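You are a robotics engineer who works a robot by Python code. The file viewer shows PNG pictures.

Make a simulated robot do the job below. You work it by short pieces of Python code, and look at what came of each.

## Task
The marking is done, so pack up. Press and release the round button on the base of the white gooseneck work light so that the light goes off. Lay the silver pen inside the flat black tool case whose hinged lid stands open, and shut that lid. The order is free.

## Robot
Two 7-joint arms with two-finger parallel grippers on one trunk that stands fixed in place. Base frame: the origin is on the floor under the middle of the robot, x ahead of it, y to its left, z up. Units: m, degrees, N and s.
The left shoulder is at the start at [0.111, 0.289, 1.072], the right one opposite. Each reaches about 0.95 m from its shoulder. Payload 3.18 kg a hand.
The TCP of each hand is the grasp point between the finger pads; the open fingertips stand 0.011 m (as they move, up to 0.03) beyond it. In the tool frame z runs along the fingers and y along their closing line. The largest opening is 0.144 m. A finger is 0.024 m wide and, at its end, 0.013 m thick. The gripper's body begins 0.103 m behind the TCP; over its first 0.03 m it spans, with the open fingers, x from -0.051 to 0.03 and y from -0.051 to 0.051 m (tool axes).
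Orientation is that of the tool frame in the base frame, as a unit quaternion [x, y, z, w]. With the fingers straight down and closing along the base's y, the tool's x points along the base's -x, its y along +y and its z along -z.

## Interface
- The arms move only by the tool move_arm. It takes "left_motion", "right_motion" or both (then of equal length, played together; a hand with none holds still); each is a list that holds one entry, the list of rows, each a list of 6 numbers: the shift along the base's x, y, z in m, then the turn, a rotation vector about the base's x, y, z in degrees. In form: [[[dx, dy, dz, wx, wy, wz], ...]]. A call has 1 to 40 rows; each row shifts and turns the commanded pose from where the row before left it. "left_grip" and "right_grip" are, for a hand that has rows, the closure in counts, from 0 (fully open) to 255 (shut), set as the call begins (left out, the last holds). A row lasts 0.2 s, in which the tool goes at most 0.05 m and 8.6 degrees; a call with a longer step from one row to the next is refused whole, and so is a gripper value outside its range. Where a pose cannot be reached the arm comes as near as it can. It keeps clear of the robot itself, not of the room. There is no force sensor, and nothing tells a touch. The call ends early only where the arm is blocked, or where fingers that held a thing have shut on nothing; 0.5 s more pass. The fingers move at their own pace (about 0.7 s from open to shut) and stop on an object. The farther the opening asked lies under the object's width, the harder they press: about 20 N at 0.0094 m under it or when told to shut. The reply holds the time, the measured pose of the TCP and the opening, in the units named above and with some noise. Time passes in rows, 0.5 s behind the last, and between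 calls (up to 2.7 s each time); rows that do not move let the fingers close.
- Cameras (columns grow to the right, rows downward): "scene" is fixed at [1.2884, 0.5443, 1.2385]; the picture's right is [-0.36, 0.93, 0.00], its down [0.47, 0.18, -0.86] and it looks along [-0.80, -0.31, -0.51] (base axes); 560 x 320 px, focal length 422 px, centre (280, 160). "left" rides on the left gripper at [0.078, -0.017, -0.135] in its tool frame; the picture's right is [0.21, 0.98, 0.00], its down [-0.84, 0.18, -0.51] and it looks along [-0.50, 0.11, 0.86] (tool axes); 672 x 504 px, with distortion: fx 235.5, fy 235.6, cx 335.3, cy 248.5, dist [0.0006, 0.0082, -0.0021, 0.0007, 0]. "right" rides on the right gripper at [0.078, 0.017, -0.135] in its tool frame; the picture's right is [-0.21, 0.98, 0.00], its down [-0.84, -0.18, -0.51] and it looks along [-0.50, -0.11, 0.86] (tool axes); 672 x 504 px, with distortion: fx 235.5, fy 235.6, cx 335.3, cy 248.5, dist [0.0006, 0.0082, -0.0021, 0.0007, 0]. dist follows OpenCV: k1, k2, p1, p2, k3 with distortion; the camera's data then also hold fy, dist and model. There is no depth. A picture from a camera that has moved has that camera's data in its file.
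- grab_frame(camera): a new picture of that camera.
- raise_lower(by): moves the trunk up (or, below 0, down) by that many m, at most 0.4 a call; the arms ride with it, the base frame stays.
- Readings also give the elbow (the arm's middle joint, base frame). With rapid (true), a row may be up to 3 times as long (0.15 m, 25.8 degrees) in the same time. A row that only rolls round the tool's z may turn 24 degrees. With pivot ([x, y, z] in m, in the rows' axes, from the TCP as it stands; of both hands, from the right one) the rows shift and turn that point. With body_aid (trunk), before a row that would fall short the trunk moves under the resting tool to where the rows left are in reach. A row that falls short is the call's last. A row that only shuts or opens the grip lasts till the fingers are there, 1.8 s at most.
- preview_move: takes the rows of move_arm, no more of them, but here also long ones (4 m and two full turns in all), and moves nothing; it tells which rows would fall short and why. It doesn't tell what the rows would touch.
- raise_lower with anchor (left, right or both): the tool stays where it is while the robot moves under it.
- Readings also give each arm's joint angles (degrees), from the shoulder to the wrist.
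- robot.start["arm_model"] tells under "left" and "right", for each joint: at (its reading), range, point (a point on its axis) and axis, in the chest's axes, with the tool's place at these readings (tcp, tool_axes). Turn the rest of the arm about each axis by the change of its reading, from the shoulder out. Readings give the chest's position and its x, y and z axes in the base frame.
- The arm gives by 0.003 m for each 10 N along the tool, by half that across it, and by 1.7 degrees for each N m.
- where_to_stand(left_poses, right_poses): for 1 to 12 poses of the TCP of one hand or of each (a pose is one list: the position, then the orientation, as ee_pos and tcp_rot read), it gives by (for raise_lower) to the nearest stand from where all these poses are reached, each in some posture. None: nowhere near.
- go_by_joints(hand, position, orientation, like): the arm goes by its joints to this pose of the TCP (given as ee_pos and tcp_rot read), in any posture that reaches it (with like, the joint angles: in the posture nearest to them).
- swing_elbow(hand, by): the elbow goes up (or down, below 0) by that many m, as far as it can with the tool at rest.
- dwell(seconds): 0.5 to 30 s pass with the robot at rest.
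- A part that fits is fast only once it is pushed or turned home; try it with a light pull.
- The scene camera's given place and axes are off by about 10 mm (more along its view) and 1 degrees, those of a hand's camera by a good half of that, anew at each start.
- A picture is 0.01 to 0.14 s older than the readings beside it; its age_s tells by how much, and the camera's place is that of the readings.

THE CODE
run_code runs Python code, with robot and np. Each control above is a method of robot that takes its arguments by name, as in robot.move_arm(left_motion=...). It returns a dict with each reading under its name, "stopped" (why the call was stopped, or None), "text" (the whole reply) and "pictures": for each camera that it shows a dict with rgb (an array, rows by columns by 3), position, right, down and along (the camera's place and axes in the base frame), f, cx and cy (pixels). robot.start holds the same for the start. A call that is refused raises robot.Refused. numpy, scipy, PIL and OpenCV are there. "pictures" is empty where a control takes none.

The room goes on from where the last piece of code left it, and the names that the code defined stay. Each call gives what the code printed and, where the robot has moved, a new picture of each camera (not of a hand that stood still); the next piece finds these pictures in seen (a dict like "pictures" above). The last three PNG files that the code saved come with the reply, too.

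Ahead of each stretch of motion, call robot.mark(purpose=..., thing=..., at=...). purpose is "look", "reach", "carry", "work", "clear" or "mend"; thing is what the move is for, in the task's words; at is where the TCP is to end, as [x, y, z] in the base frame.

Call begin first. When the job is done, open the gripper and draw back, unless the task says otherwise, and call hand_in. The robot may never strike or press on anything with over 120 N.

Request:
begin()

```text
The code runs in /workdir/runs/start0.
time_s: 0.0
left_ee_pos: [0.3663, 0.4038, 1.0172]
left_tcp_rot: [0.0, 1.0, 0.0, 0.001]
left_opening: 0.1438
left_joint angles: [33.7, 138.7, -1.8, 132.0, 163.5, -87.3, 51.8]
left_elbow: [0.0649, 0.5273, 1.3429]
right_ee_pos: [0.5525, -0.0325, 0.9771]
right_tcp_rot: [0.0, 1.0, -0.001, 0.0]
right_opening: 0.1436
right_joint angles: [133.3, 14.3, -98.5, 91.2, -98.6, 106.8, -139.4]
right_elbow: [0.4363, -0.3471, 1.2284]
trunk travel left (down, up): [-0.157, 0.213]
chest position: [0.0924, 0.0001, 1.0782]
chest axes: [[0.9557, 0.0, -0.2943], [0.0, 1.0, 0.0], [0.2943, 0.0, 0.9557]]
at 0 s; pictures: scene, right, left
```

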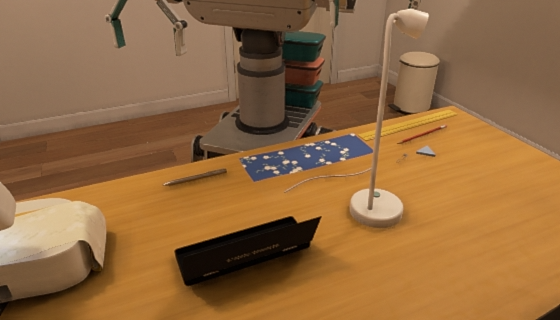

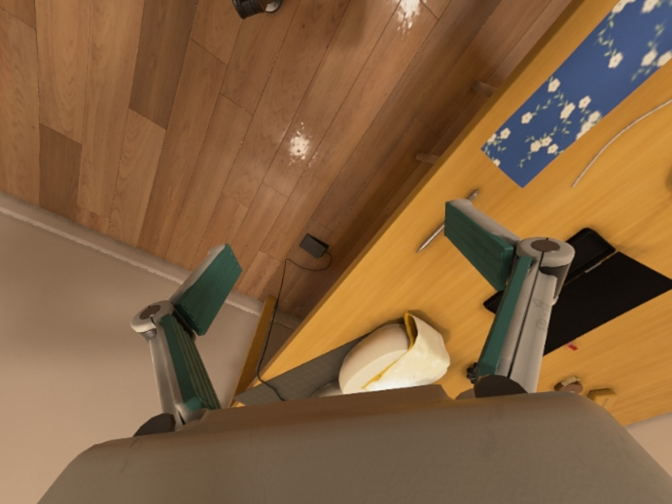

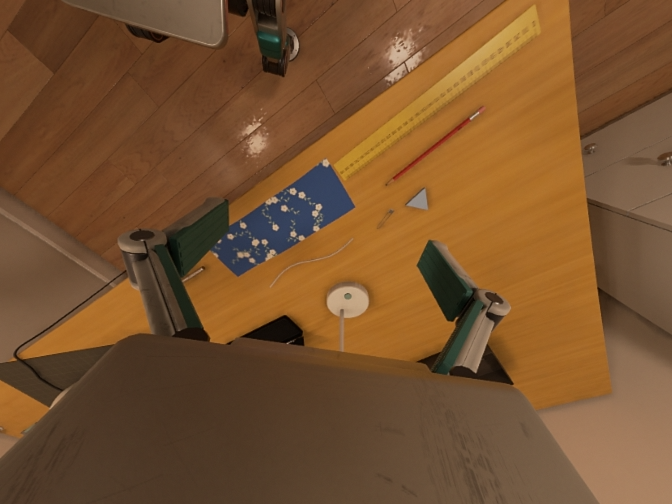

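```python
from PIL import Image
import cv2
S=robot.start
print(S.keys())
for k,p in S['pictures'].items():
    print(k,{a:(np.round(b,4).tolist() if not isinstance(b,str) else b) for a,b in p.items() if a!='rgb'})
print(S['arm_model'])
def crop(p,box,scale,name):
    im=Image.fromarray(np.asarray(p['rgb']).astype(np.uint8)).crop(box)
    im=im.resize((int(im.width*scale),int(im.height*scale)),Image.BICUBIC); im.save(name)
P0=S['pictures']
crop(P0['scene'],(140,100,460,320),4,'a.png')
crop(P0['right'],(400,130,672,400),4,'b.png')
crop(P0['left'],(160,160,460,380),4,'c.png')
```

```text
dict_keys(['stopped', 'text', 'time_s', 'left_ee_pos', 'left_tcp_rot', 'left_opening', 'left_joint angles', 'left_elbow', 'right_ee_pos', 'right_tcp_rot', 'right_opening', 'right_joint angles', 'right_elbow', 'trunk travel left (down, up)', 'chest position', 'chest axes', 'pictures', 'arm_model'])
scene {'position': [1.2884, 0.5443, 1.2385], 'right': [-0.3639, 0.9314, 0.0], 'down': [0.4726, 0.1846, -0.8617], 'along': [-0.8027, -0.3136, -0.5073], 'f': 422.4, 'cx': 280.0, 'cy': 160.0, 'age_s': 0.032}
right {'position': [0.476, -0.0153, 1.1125], 'right': [0.2088, 0.978, 0.0018], 'down': [0.8433, -0.1809, 0.5062], 'along': [0.4953, -0.1041, -0.8625], 'f': 235.5, 'cx': 335.3, 'cy': 248.5, 'fy': 235.6, 'dist': [0.0006, 0.0082, -0.0021, 0.0007, 0.0], 'model': 'radial', 'age_s': 0.043}
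left {'position': [0.2891, 0.3864, 1.1529], 'right': [-0.2091, 0.9779, 0.0005], 'down': [0.8415, 0.1797, 0.5095], 'along': [0.4981, 0.107, -0.8604], 'f': 235.5, 'cx': 335.3, 'cy': 248.5, 'fy': 235.6, 'dist': [0.0006, 0.0082, -0.0021, 0.0007, 0.0], 'model': 'radial', 'age_s': 0.031}
{'left': {'at': [33.73, 138.75, -1.79, 132.01, 163.54, -87.32, 51.82], 'range': [[-66.0, 170.0], [-23.0, 147.0], [-147.0, 147.0], [2.0, 144.0], [-164.0, 164.0], [-164.0, 164.0], [-172.0, 172.0]], 'point': [[0.02, 0.2156, 0.0], [0.02, 0.2886, 0.0], [-0.0256, 0.3606, 0.0683], [-0.1056, 0.5293, 0.2444], [-0.0003, 0.4996, 0.2682], [0.2066, 0.4027, 0.2639], [0.2229, 0.4028, 0.2113]], 'axis': [[0.0, -1.0, 0.0], [0.8316, 0.0, 0.5553], [0.4175, -0.6594, -0.6252], [0.34, 0.7514, -0.5655], [-0.9055, 0.4238, 0.0188], [-0.7975, -0.5361, 0.2767], [-0.2954, -0.0005, 0.9554]], 'slides': [False, False, False, False, False, False, False], 'tcp': [0.2807, 0.4029, 0.0241], 'tool_axes': [[-0.9554, -0.0008, -0.2954], [-0.0009, 1.0, 0.0003], [0.2954, 0.0005, -0.9554]]}, 'right': {'at': [133.32, 14.28, -98.48, 91.18, -98.62, 106.82, -139.4], 'range': [[-66.0, 170.0], [-23.0, 147.0], [-147.0, 147.0], [2.0, 144.0], [-164.0, 164.0], [-164.0, 164.0], [-172.0, 172.0]], 'point': [[0.02, -0.2156, 0.0], [0.02, -0.2886, 0.0], [0.097, -0.3155, 0.0726], [0.2854, -0.3484, 0.2439], [0.336, -0.2519, 0.2697], [0.3963, -0.0318, 0.2803], [0.4124, -0.0318, 0.2277]], 'axis': [[0.0, -1.0, 0.0], [0.6861, 0.0, -0.7275], [0.705, -0.2466, 0.6649], [-0.6521, 0.1429, 0.7445], [0.264, 0.9634, 0.0464], [-0.3918, 0.6575, -0.6436], [0.2937, 0.0, -0.9559]], 'slides': [False, False, False, False, False, False, False], 'tcp': [0.47, -0.0318, 0.0404], 'tool_axes': [[-0.9559, 0.0001, -0.2937], [0.0001, 1.0, 0.0001], [0.2937, 0.0, -0.9559]]}}
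at 0 s; pictures: a.png, b.png, c.png
```

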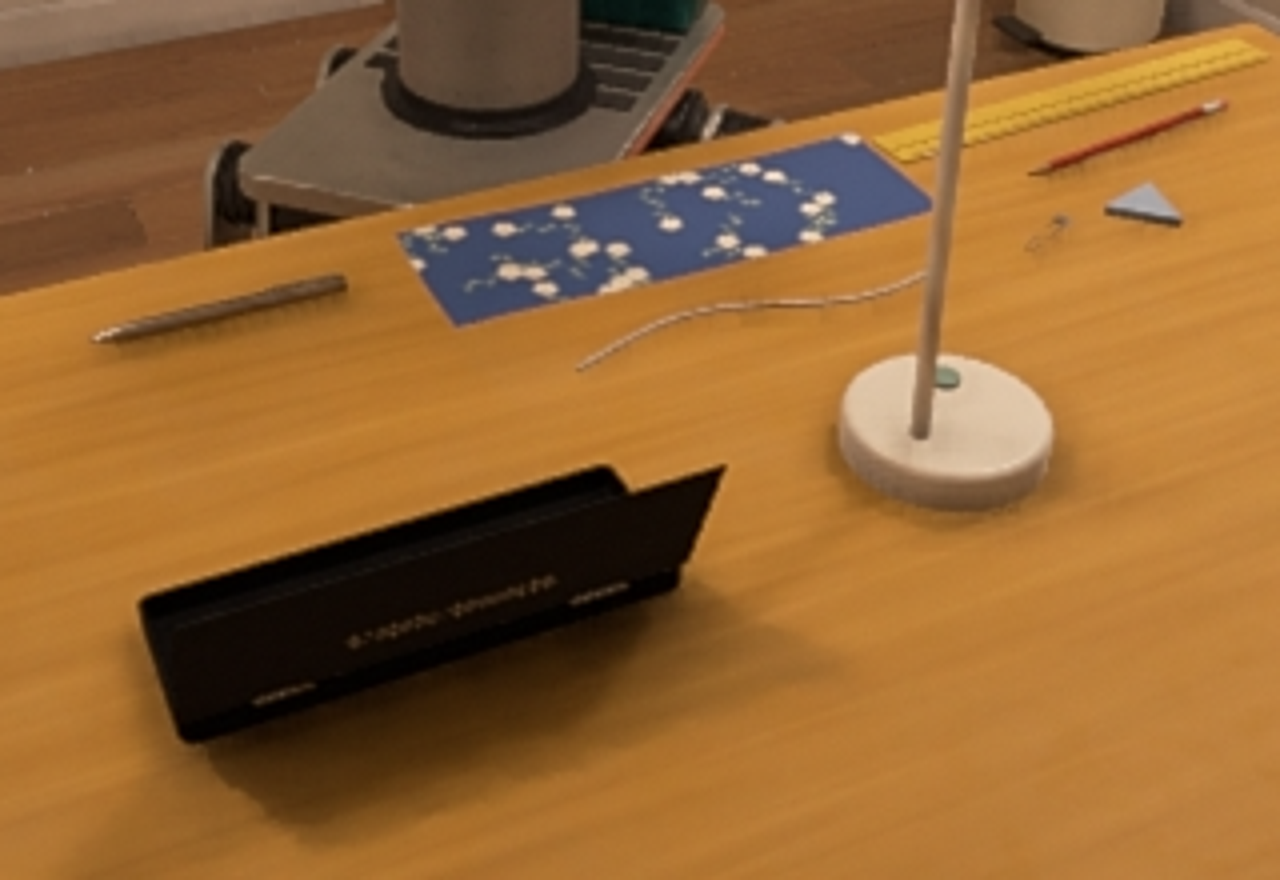

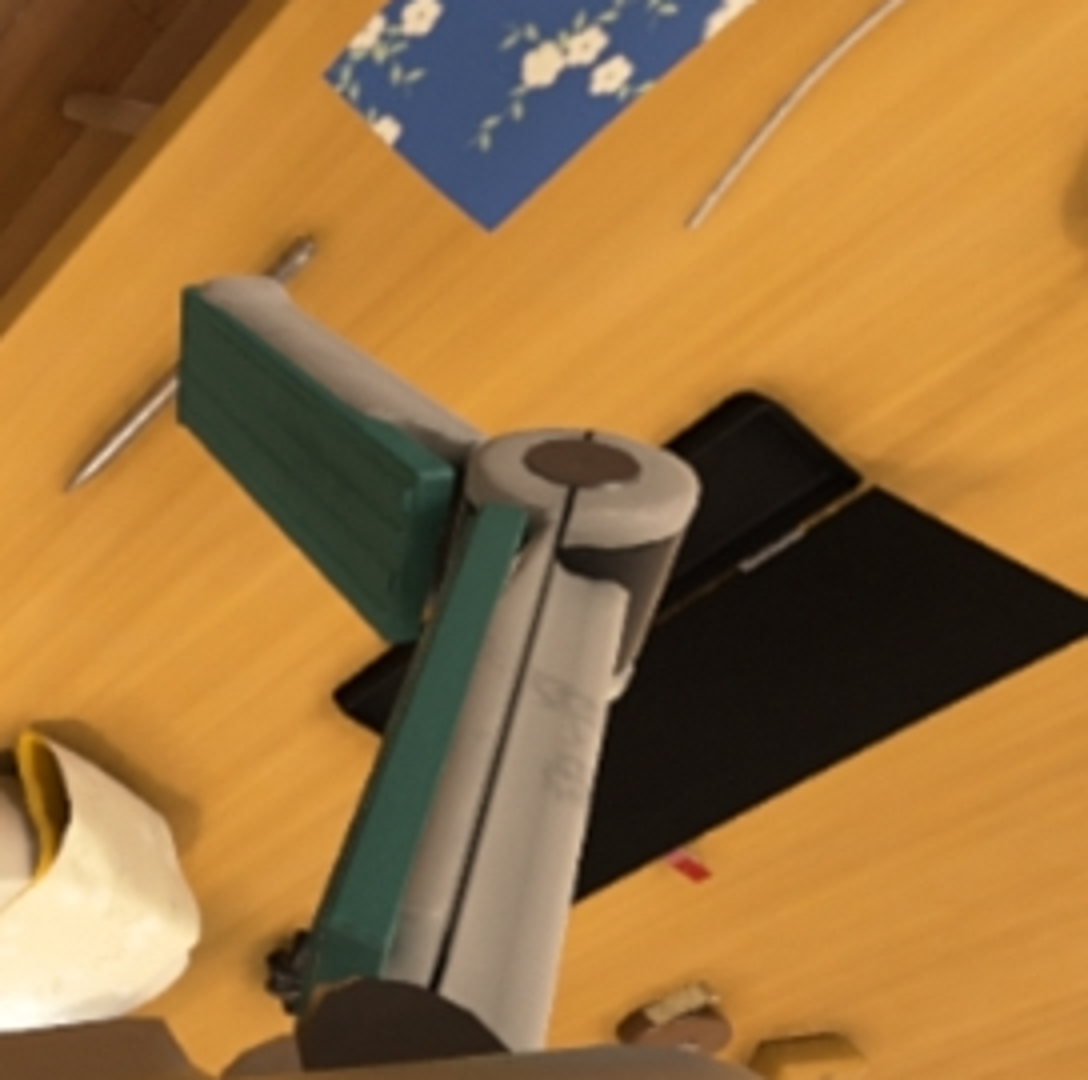

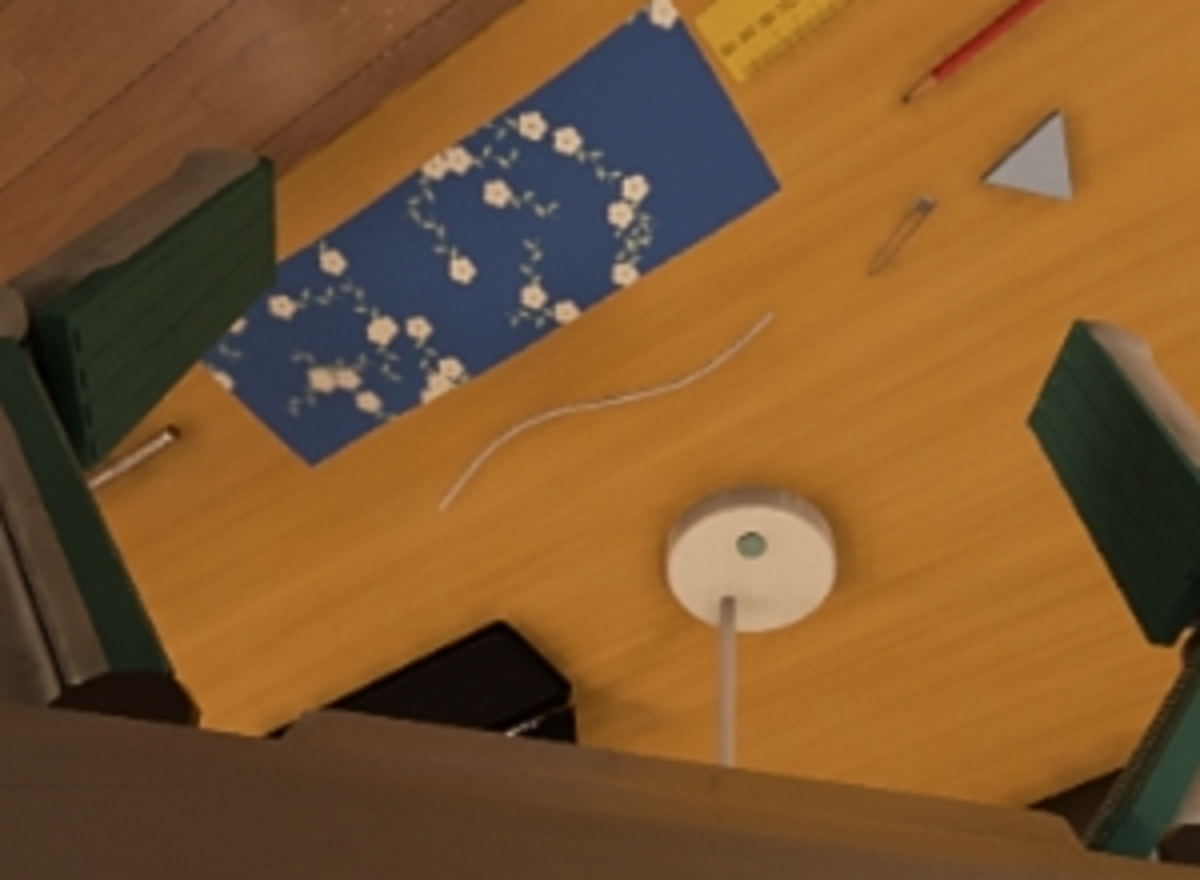

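```python
from scipy.spatial.transform import Rotation as R
def ray(p,u,v):
    if 'dist' in p:
        K=np.array([[p['f'],0,p['cx']],[0,p['fy'],p['cy']],[0,0,1]])
        x,y=cv2.undistortPoints(np.array([[[u,v]]],float),K,np.array(p['dist'],float))[0,0]
    else: x,y=(u-p['cx'])/p['f'],(v-p['cy'])/p['f']
    d=np.array(p['right'])*x+np.array(p['down'])*y+np.array(p['along'])
    return np.array(p['position'],float),d/np.linalg.norm(d)
def proj(p,X):
    X=np.atleast_2d(np.array(X,float))-np.array(p['position'])
    c=X@np.array([p['right'],p['down'],p['along']]).T
    K=np.array([[p['f'],0,p['cx']],[0,p.get('fy',p['f']),p['cy']],[0,0,1]])
    return cv2.projectPoints(c,np.zeros(3),np.zeros(3),K,np.array(p.get('dist',[0]*5),float))[0][:,0]
def tri(rs):
    A=np.zeros((3,3));b=np.zeros(3)
    for o,d in rs:
        M=np.eye(3)-np.outer(d,d);A+=M;b+=M@o
    X=np.linalg.solve(A,b)
    return X,[float(np.linalg.norm(np.cross(X-o,d))) for o,d in rs]
def onz(p,u,v,z):
    o,d=ray(p,u,v);return o+d*(z-o[2])/d[2]
off={'scene':(140,100),'right':(400,130),'left':(160,160)}
F={'clothA':dict(scene=(457,326),right=(490,232),left=(313,465)),
'clothB':dict(scene=(397,235),right=(323,75)),
'string':dict(scene=(579,370),right=(692,226),left=(441,509)),
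'pentip':dict(scene=(94,340),right=(68,489)),
'penend':dict(scene=(345,283),right=(310,243),left=(178,432)),
'button':dict(scene=(945,376),left=(751,544)),
'pole':dict(scene=(920,437),left=(728,598)),
'ch1':dict(scene=(1105,208),left=(984,180)),
'ch2':dict(scene=(1150,183),left=(1059,111)),
'ch3':dict(scene=(1182,219),left=(1073,198)),
'pencil':dict(scene=(1031,174),left=(903,101)),
'case_fl':dict(scene=(607,464),right=(752,390),left=(500,620)),
'case_fr':dict(scene=(140,600),right=(332,693)),
'lid_l':dict(scene=(726,465),right=(1120,620)),
}
np.set_printoptions(precision=4,suppress=True)
for k,f in F.items():
    rs=[ray(P0[c],off[c][0]+x/4,off[c][1]+y/4) for c,(x,y) in f.items()]
    X,e=tri(rs);print(k,X,np.round(e,4), tri(rs[1:])[0] if len(rs)==3 else '')
crop(P0['scene'],(0,0,560,320),2.5,'a.png')
crop(P0['scene'],(330,0,460,240),5,'b.png')
```

```text
clothA [0.6338 0.2404 0.7576] [0.0093 0.002  0.0101] [0.6387 0.247  0.7468]
clothB [0.5646 0.1671 0.7652] [0.0029 0.0029] 
string [0.6471 0.311  0.759 ] [0.0074 0.002  0.0082] [0.6512 0.3175 0.751 ]
pentip [0.7154 0.0751 0.7656] [0.0049 0.0049] 
penend [0.6237 0.1726 0.7611] [0.0109 0.0007 0.0109] [0.628  0.1787 0.7495]
button [0.613  0.4789 0.7797] [0.0035 0.0035] 
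pole [0.6581 0.4767 0.775 ] [0.0039 0.0039] 
ch1 [0.4016 0.5307 0.7709] [0.0025 0.0025] 
ch2 [0.3669 0.5506 0.773 ] [0.0011 0.0011] 
ch3 [0.401  0.5712 0.7718] [0.0017 0.0017] 
pencil [0.3767 0.4864 0.7713] [0.0026 0.0026] 
case_fl [0.7202 0.3506 0.7641] [0.0067 0.0041 0.0091] [0.7287 0.3582 0.7533]
case_fr [0.8655 0.2002 0.7631] [0.0044 0.0044] 
lid_l [0.7944 0.418  0.8417] [0.0006 0.0006]
at 0 s; pictures: a.png, b.png
```

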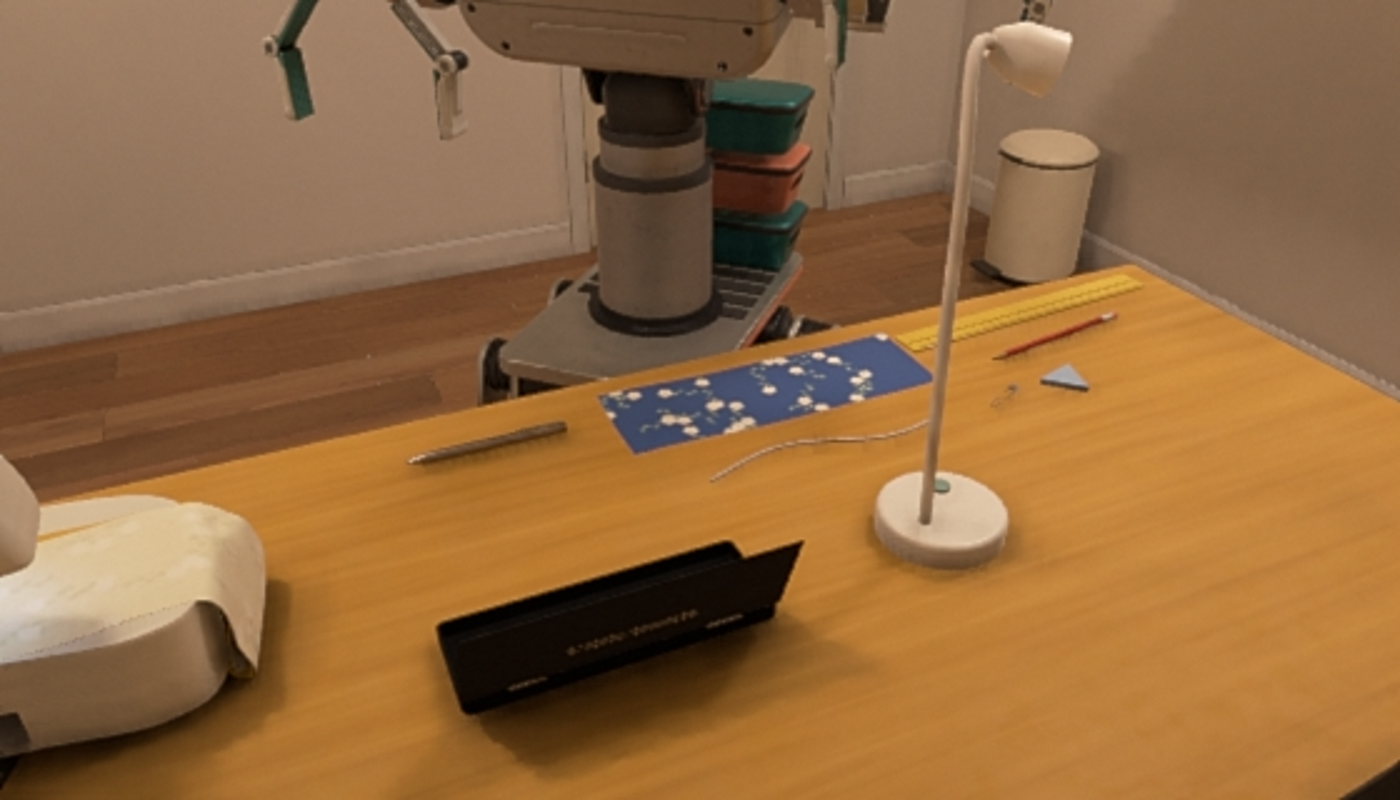

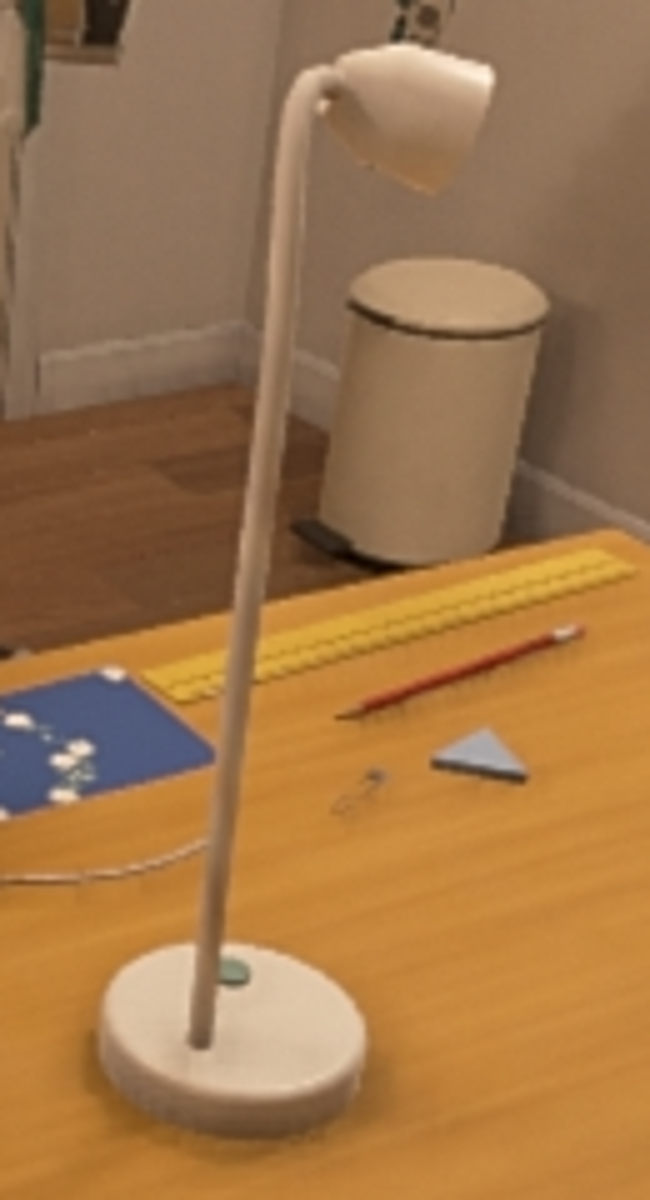

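```python
def avg(cam,n=8):
    fs=[robot.grab_frame(camera=cam) for _ in range(n)]
    ps=[f['pictures'][cam] for f in fs]
    p=dict(ps[0]);p['rgb']=np.mean([np.asarray(q['rgb'],float) for q in ps],0)
    for k in ['position','right','down','along']: p[k]=np.mean([q[k] for q in ps],0)
    return p,fs[-1]
A0={}
for c in ['scene','left','right']: A0[c],f=avg(c,6)
print(f['text'])
sc=A0['scene'];L=A0['left']
for z in (0.77,0.78):
    print('L base centre',onz(L,160+751/4,160+566/4,z),'button',onz(L,160+751/4,160+544/4,z),'pole',onz(L,160+728/4,160+600/4,z), 'edge',onz(L,160+668/4,160+566/4,z))
    print('S base centre',onz(sc,330+233/5,1020/5,z),'button',onz(sc,330+231/5,970/5,z),'pole',onz(sc,330+201/5,1045/5,z))
for name,(x,y) in dict(poletop=(295,120),neck=(330,80),headc=(410,115),rimtop=(493,70),rimbot=(435,195)).items():
    o,d=ray(sc,330+x/5,y/5)
    print(name,[o+d*(xx-o[0])/d[0] for xx in (0.66,0.6,0.55,0.5)])
def Rtool(yaw=0,tilt=0,tdir=None):
    # yaw about z from default; tilt: fingers lean toward azimuth tdir
    if tdir is None: tdir=yaw
    a=np.radians(tdir); ax=np.array([np.sin(a),-np.cos(a),0])
    return R.from_rotvec(ax*np.radians(tilt))*R.from_euler('z',yaw,degrees=True)*R.from_quat([0,1,0,0])
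def pose(p,r): return list(map(float,p))+list(map(float,r.as_quat()))
for nm,ps in dict(button=[pose([.6,.479,.8],Rtool(0,35))],pen=[pose([.67,.124,.785],Rtool(-47))],case=[pose([.82,.3,.79],Rtool(-47)),pose([.82,.3,.88],Rtool(-47))],lid=[pose([.9,.37,.85],Rtool(-47,20,0))]).items():
    print(nm,robot.where_to_stand(left_poses=ps)['text'])
    print(nm,'R',robot.where_to_stand(right_poses=ps)['text'])
def cropg(p,box,scale,name,g=1):
    q=dict(p);q['rgb']=255*(np.asarray(p['rgb'],float)/255)**g;crop(q,box,scale,name)
cropg(sc,(160,200,340,300),7,'a.png',0.45)
cropg(A0['right'],(470,210,672,370),6,'b.png',0.45)
cropg(L,(220,260,400,360),7,'c.png',0.6)
```

```text
taken
L base centre [0.6366 0.4887 0.77  ] button [0.6211 0.485  0.77  ] pole [0.6641 0.4821 0.77  ] edge [0.646  0.4444 0.77  ]
S base centre [0.6319 0.4805 0.77  ] button [0.5998 0.4739 0.77  ] pole [0.6515 0.4723 0.77  ]
L base centre [0.6275 0.486  0.78  ] button [0.6125 0.4824 0.78  ] pole [0.6543 0.4796 0.78  ] edge [0.6367 0.4429 0.78  ]
S base centre [0.6459 0.4818 0.78  ] button [0.6145 0.4754 0.78  ] pole [0.6651 0.4739 0.78  ]
poletop [array([0.66  , 0.4648, 1.1008]), array([0.6   , 0.4572, 1.0876]), array([0.55  , 0.4509, 1.0767]), array([0.5   , 0.4446, 1.0657])]
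neck [array([0.66  , 0.473 , 1.1124]), array([0.6   , 0.4662, 1.1003]), array([0.55  , 0.4605, 1.0903]), array([0.5   , 0.4548, 1.0802])]
headc [array([0.66  , 0.4959, 1.1047]), array([0.6   , 0.4913, 1.0919]), array([0.55  , 0.4874, 1.0812]), array([0.5   , 0.4836, 1.0706])]
rimtop [array([0.66  , 0.5157, 1.1182]), array([0.6   , 0.513 , 1.1067]), array([0.55  , 0.5107, 1.0971]), array([0.5   , 0.5085, 1.0876])]
rimbot [array([0.66  , 0.506 , 1.0835]), array([0.6   , 0.5023, 1.0687]), array([0.55  , 0.4993, 1.0564]), array([0.5   , 0.4962, 1.0441])]
button by: 0.0
button R by: None
pen by: -0.1
pen R by: None
case by: -0.1
case R by: None
lid by: -0.1
lid R by: None
at 0 s; pictures: scene, a.png, b.png, c.png
```

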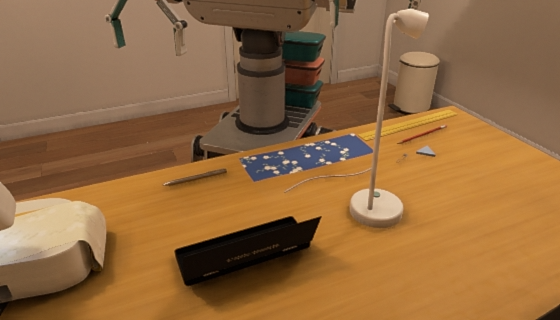

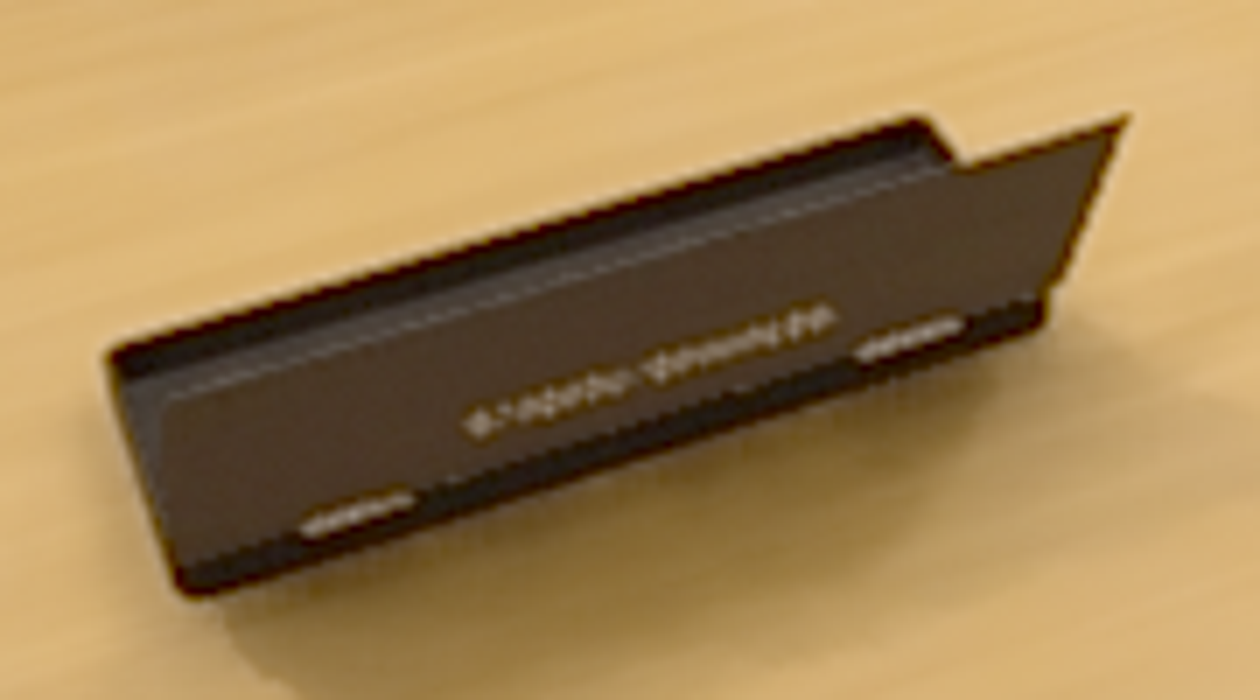

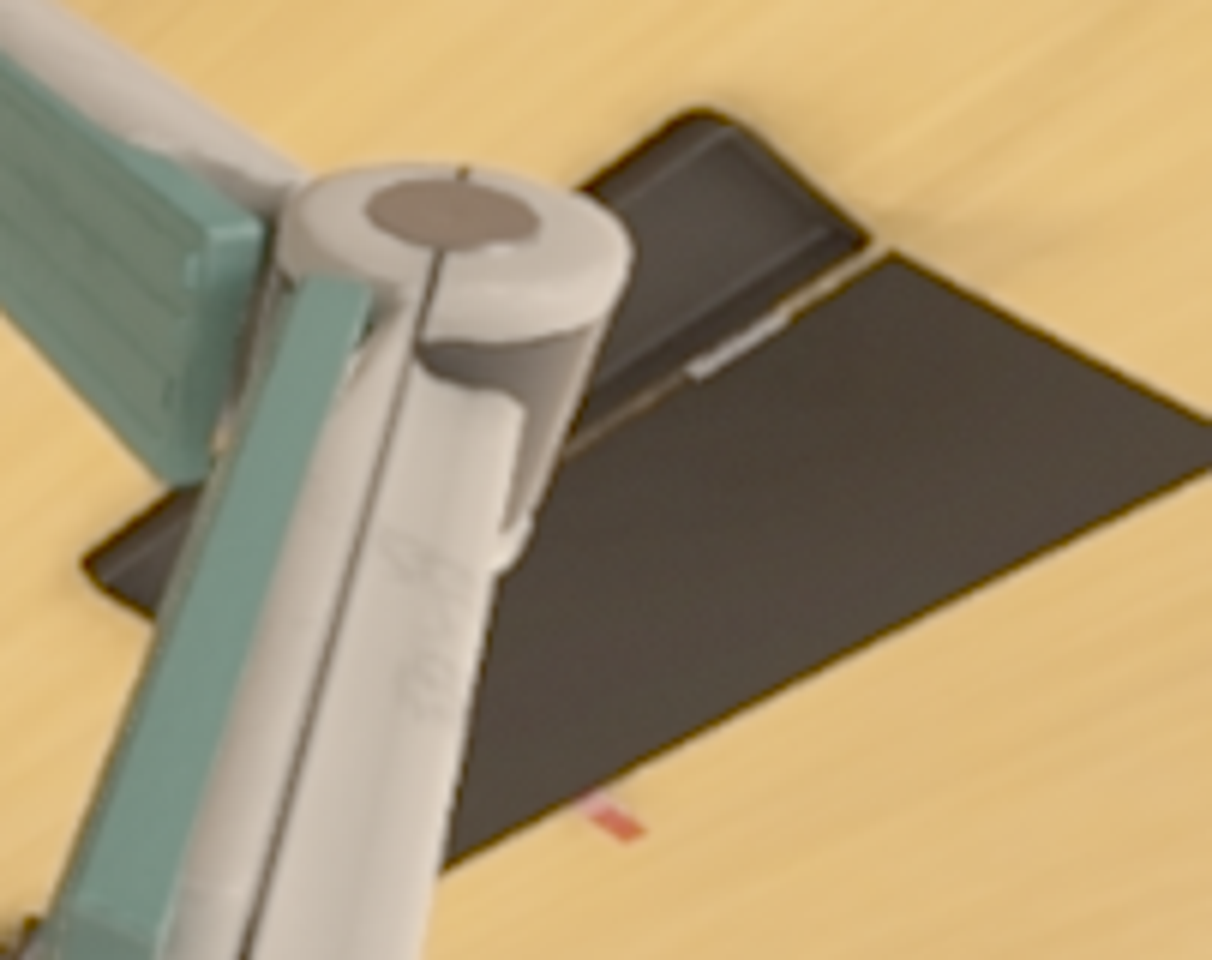

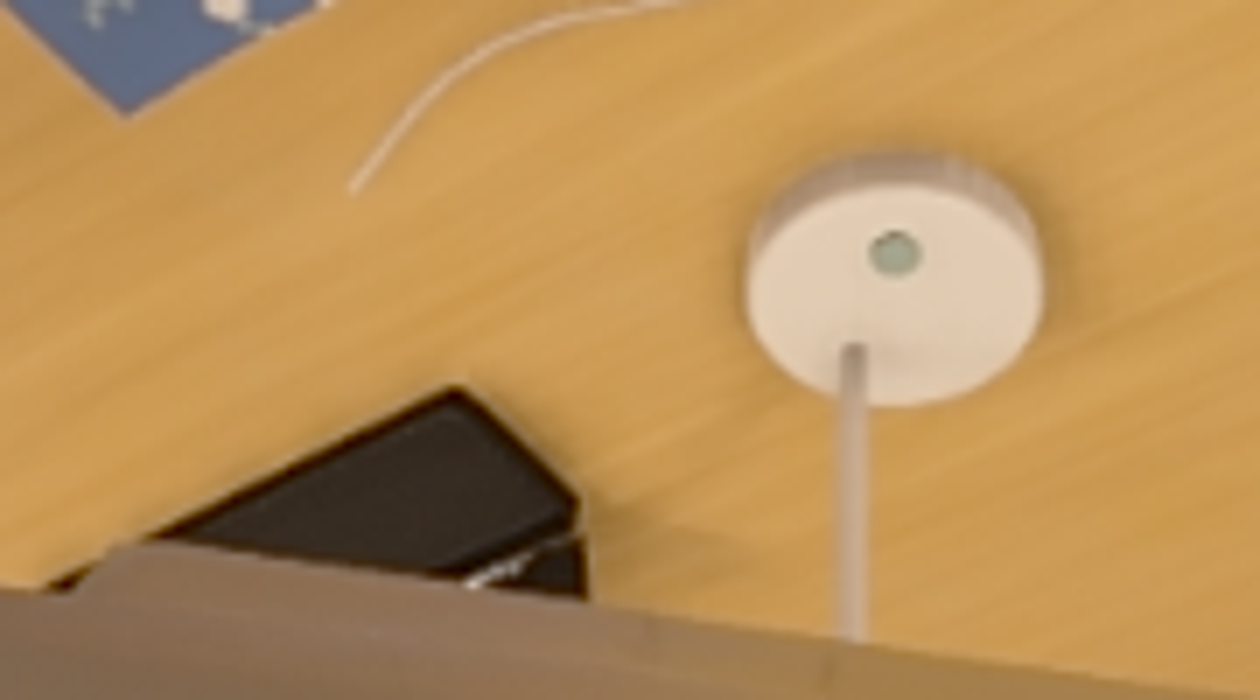

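```python
from scipy.spatial.transform import Slerp
from scipy.interpolate import PchipInterpolator
state={'r':S}
def cur():
    r=state['r'];return np.array(r['left_ee_pos'],float),R.from_quat(r['left_tcp_rot'])
def rows_to(wps,v=0.035,w=7.0,start=None,nmin=2):
    p0,r0=start if start is not None else cur()
    Ps=[p0]+[np.array(p,float) for p,_ in wps];Rs=[r0]+[r for _,r in wps]
    seg=[max(np.linalg.norm(Ps[i+1]-Ps[i])/v,np.degrees((Rs[i+1]*Rs[i].inv()).magnitude())/w,1e-3) for i in range(len(wps))]
    t=np.r_[0,np.cumsum(seg)]
    fp=PchipInterpolator(t,np.array(Ps));fr=Slerp(t,R.concatenate(Rs))
    n=max(nmin,int(np.ceil(t[-1]))+1)
    while True:
        wt=np.ones(n)
        if n>=3: wt[0]=wt[-1]=0.5
        s=np.r_[0,np.cumsum(wt)]/wt.sum()*t[-1];s=np.clip(s,0,t[-1])
        pp=fp(s);rr=fr(s)
        rows=np.array([np.r_[pp[i+1]-pp[i],np.degrees((rr[i+1]*rr[i].inv()).as_rotvec())] for i in range(n)])
        if np.linalg.norm(rows[:,:3],axis=1).max()<0.049 and np.linalg.norm(rows[:,3:],axis=1).max()<8.4: return rows.tolist()
        n+=1
def go(wps,grip=None,pad=0,**k):
    rows=rows_to(wps,**k)+[[0]*6]*pad
    a=dict(left_motion=[rows])
    if grip is not None:a['left_grip']=int(grip)
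    r=robot.move_arm(**a);state['r']=r;print(r['text']);return r
def pv(wps,**k):
    print(robot.preview_move(left_motion=[rows_to(wps,**k)])['text'])
Rb=Rtool(5,35)
zt=Rb.apply([0,0,1]);xt=Rb.apply([1,0,0])
btn=np.array([0.616,0.482,0.778])
tcp_c=btn-zt*0.03-xt*0.01
pre=tcp_c+np.array([-0.035,-0.003,0.06])
print(pre,tcp_c)
pv([(pre,Rb),(tcp_c,Rb)])
pv([(pre,Rb),(tcp_c,Rb),(pre,Rb),([.6,.2,.93],Rtool(-47))])
```

```text
[0.572  0.4782 0.8683] [0.607  0.4812 0.8083]
every row is in reach
every row is in reach
at 0 s; pictures: scene
```

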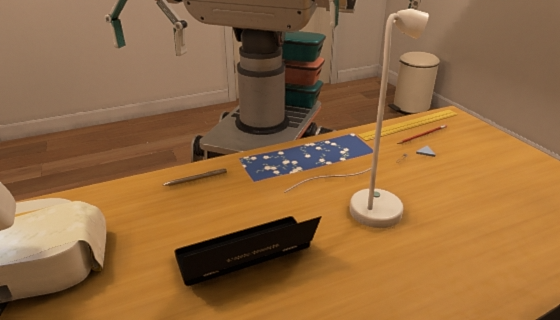

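```python
robot.mark(purpose="reach",thing="round button on the base of the work light",at=tcp_c.tolist())
V=[(A0['left'],S)]
r=go([([0.51,0.458,0.918],Rtool(4,28))],grip=255)
p,f=avg('left',6);V.append((p,r))
crop(p,(0,0,672,504),2,'a.png')
```

```text
time_s: 2.0
left_ee_pos: [0.5103, 0.4569, 0.919]
left_tcp_rot: [-0.034, 0.97, 0.008, 0.239]
left_opening: 0.0
left_joint angles: [28.6, 112.0, -9.4, 134.0, 104.8, -67.7, 68.8]
left_elbow: [0.1141, 0.6303, 1.2051]
right_ee_pos: [0.5525, -0.0325, 0.9774]
right_tcp_rot: [0.0, 1.0, -0.001, 0.0]
right_opening: 0.1436
right_joint angles: [133.5, 14.3, -98.4, 91.2, -98.6, 106.9, -139.4]
right_elbow: [0.4362, -0.352, 1.2262]
left joints allow a turn about the tool's z of: [240.0, -120.0]
trunk travel left (down, up): [-0.157, 0.213]
chest position: [0.0927, 0.0001, 1.0778]
chest axes: [[0.9553, 0.0, -0.2958], [0.0, 1.0, 0.0], [0.2958, 0.0, 0.9553]]
at 2 s; pictures: scene, left, a.png
```

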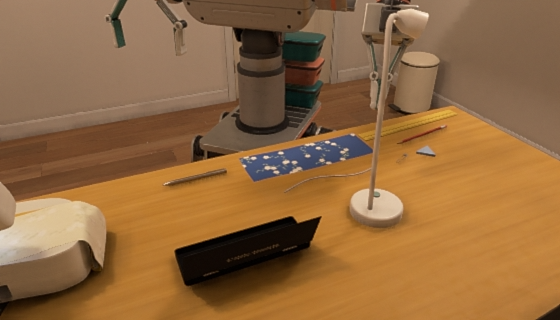

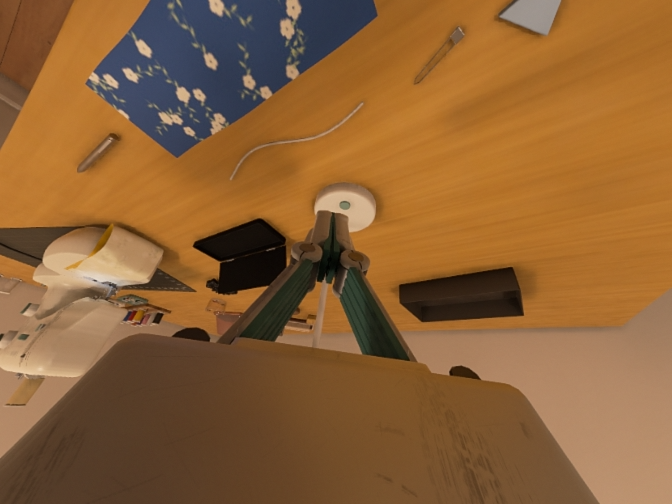

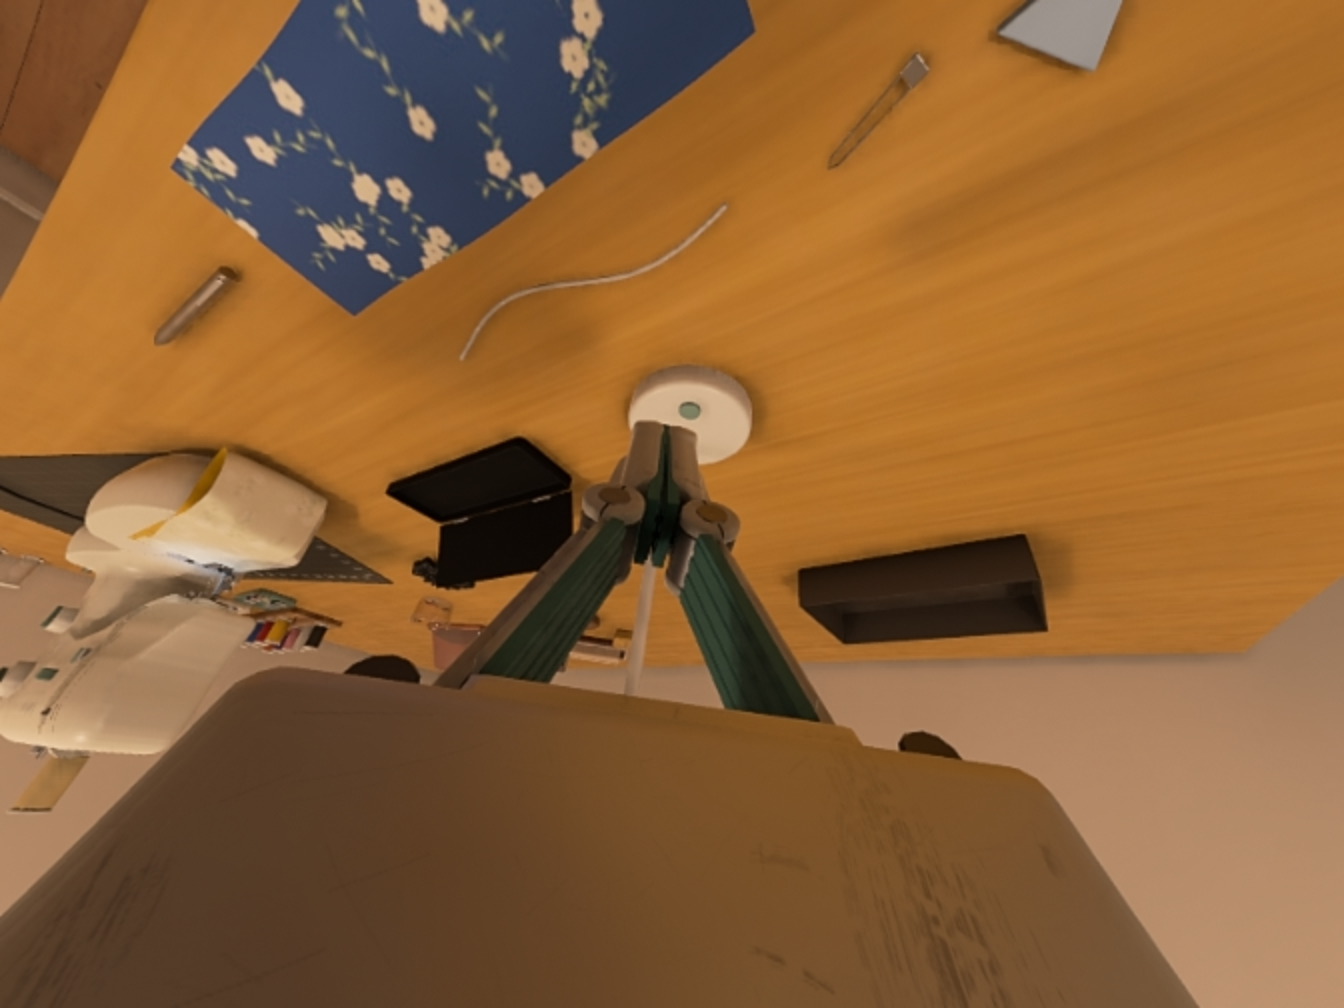

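```python
def tool2base(r,X,h='left'): return np.array(r[h+'_ee_pos'])+R.from_quat(r[h+'_tcp_rot']).apply(X)
tips=np.array([[.012,-.072,.011],[-.012,-.072,.011],[.012,.072,.011],[-.012,.072,.011]])
print((proj(V[0][0],tool2base(S,tips))-160)*4)
print((proj(A0['right'],tool2base(S,tips,'right'))))
print((proj(A0['scene'],tool2base(S,tips,'right'))))
for z in (0.02,0.025,0.03): print(z,proj(V[1][0],tool2base(V[1][1],[[.012,0,z],[.012,-.013,z],[.012,.013,z]])))
sc1,_=avg('scene',6)
print(proj(sc1,tool2base(V[1][1],[[.012,0,.03],[-.012,0,.03]])))
cropg(V[1][0],(280,170,400,290),8,'a.png',0.7)
cropg(sc1,(340,20,420,130),8,'b.png',0.8)
cropg(sc1,(95,0,205,70),10,'c.png',0.8)
```

```text
[[ 287.5703  170.4337]
 [ 289.0469  299.499 ]
 [1114.3885  332.2808]
 [1060.5464  439.5714]]
[[231.1497 243.4745]
 [244.6827 270.4053]
 [438.5705 202.4572]
 [438.2191 234.8433]]
[[131.0488  52.9893]
 [123.9404  55.9476]
 [186.7378  60.2547]
 [180.4873  63.5242]]
0.02 [[338.8708 219.3046]
 [320.8127 215.7288]
 [356.6414 222.8168]]
0.025 [[338.793  216.5411]
 [321.191  213.0337]
 [356.1217 219.9878]]
0.03 [[338.7191 213.9128]
 [321.5508 210.4714]
 [355.6272 217.296 ]]
[[382.4473 119.5517]
 [382.0734 118.7491]]
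at 2 s; pictures: a.png, b.png, c.png
```

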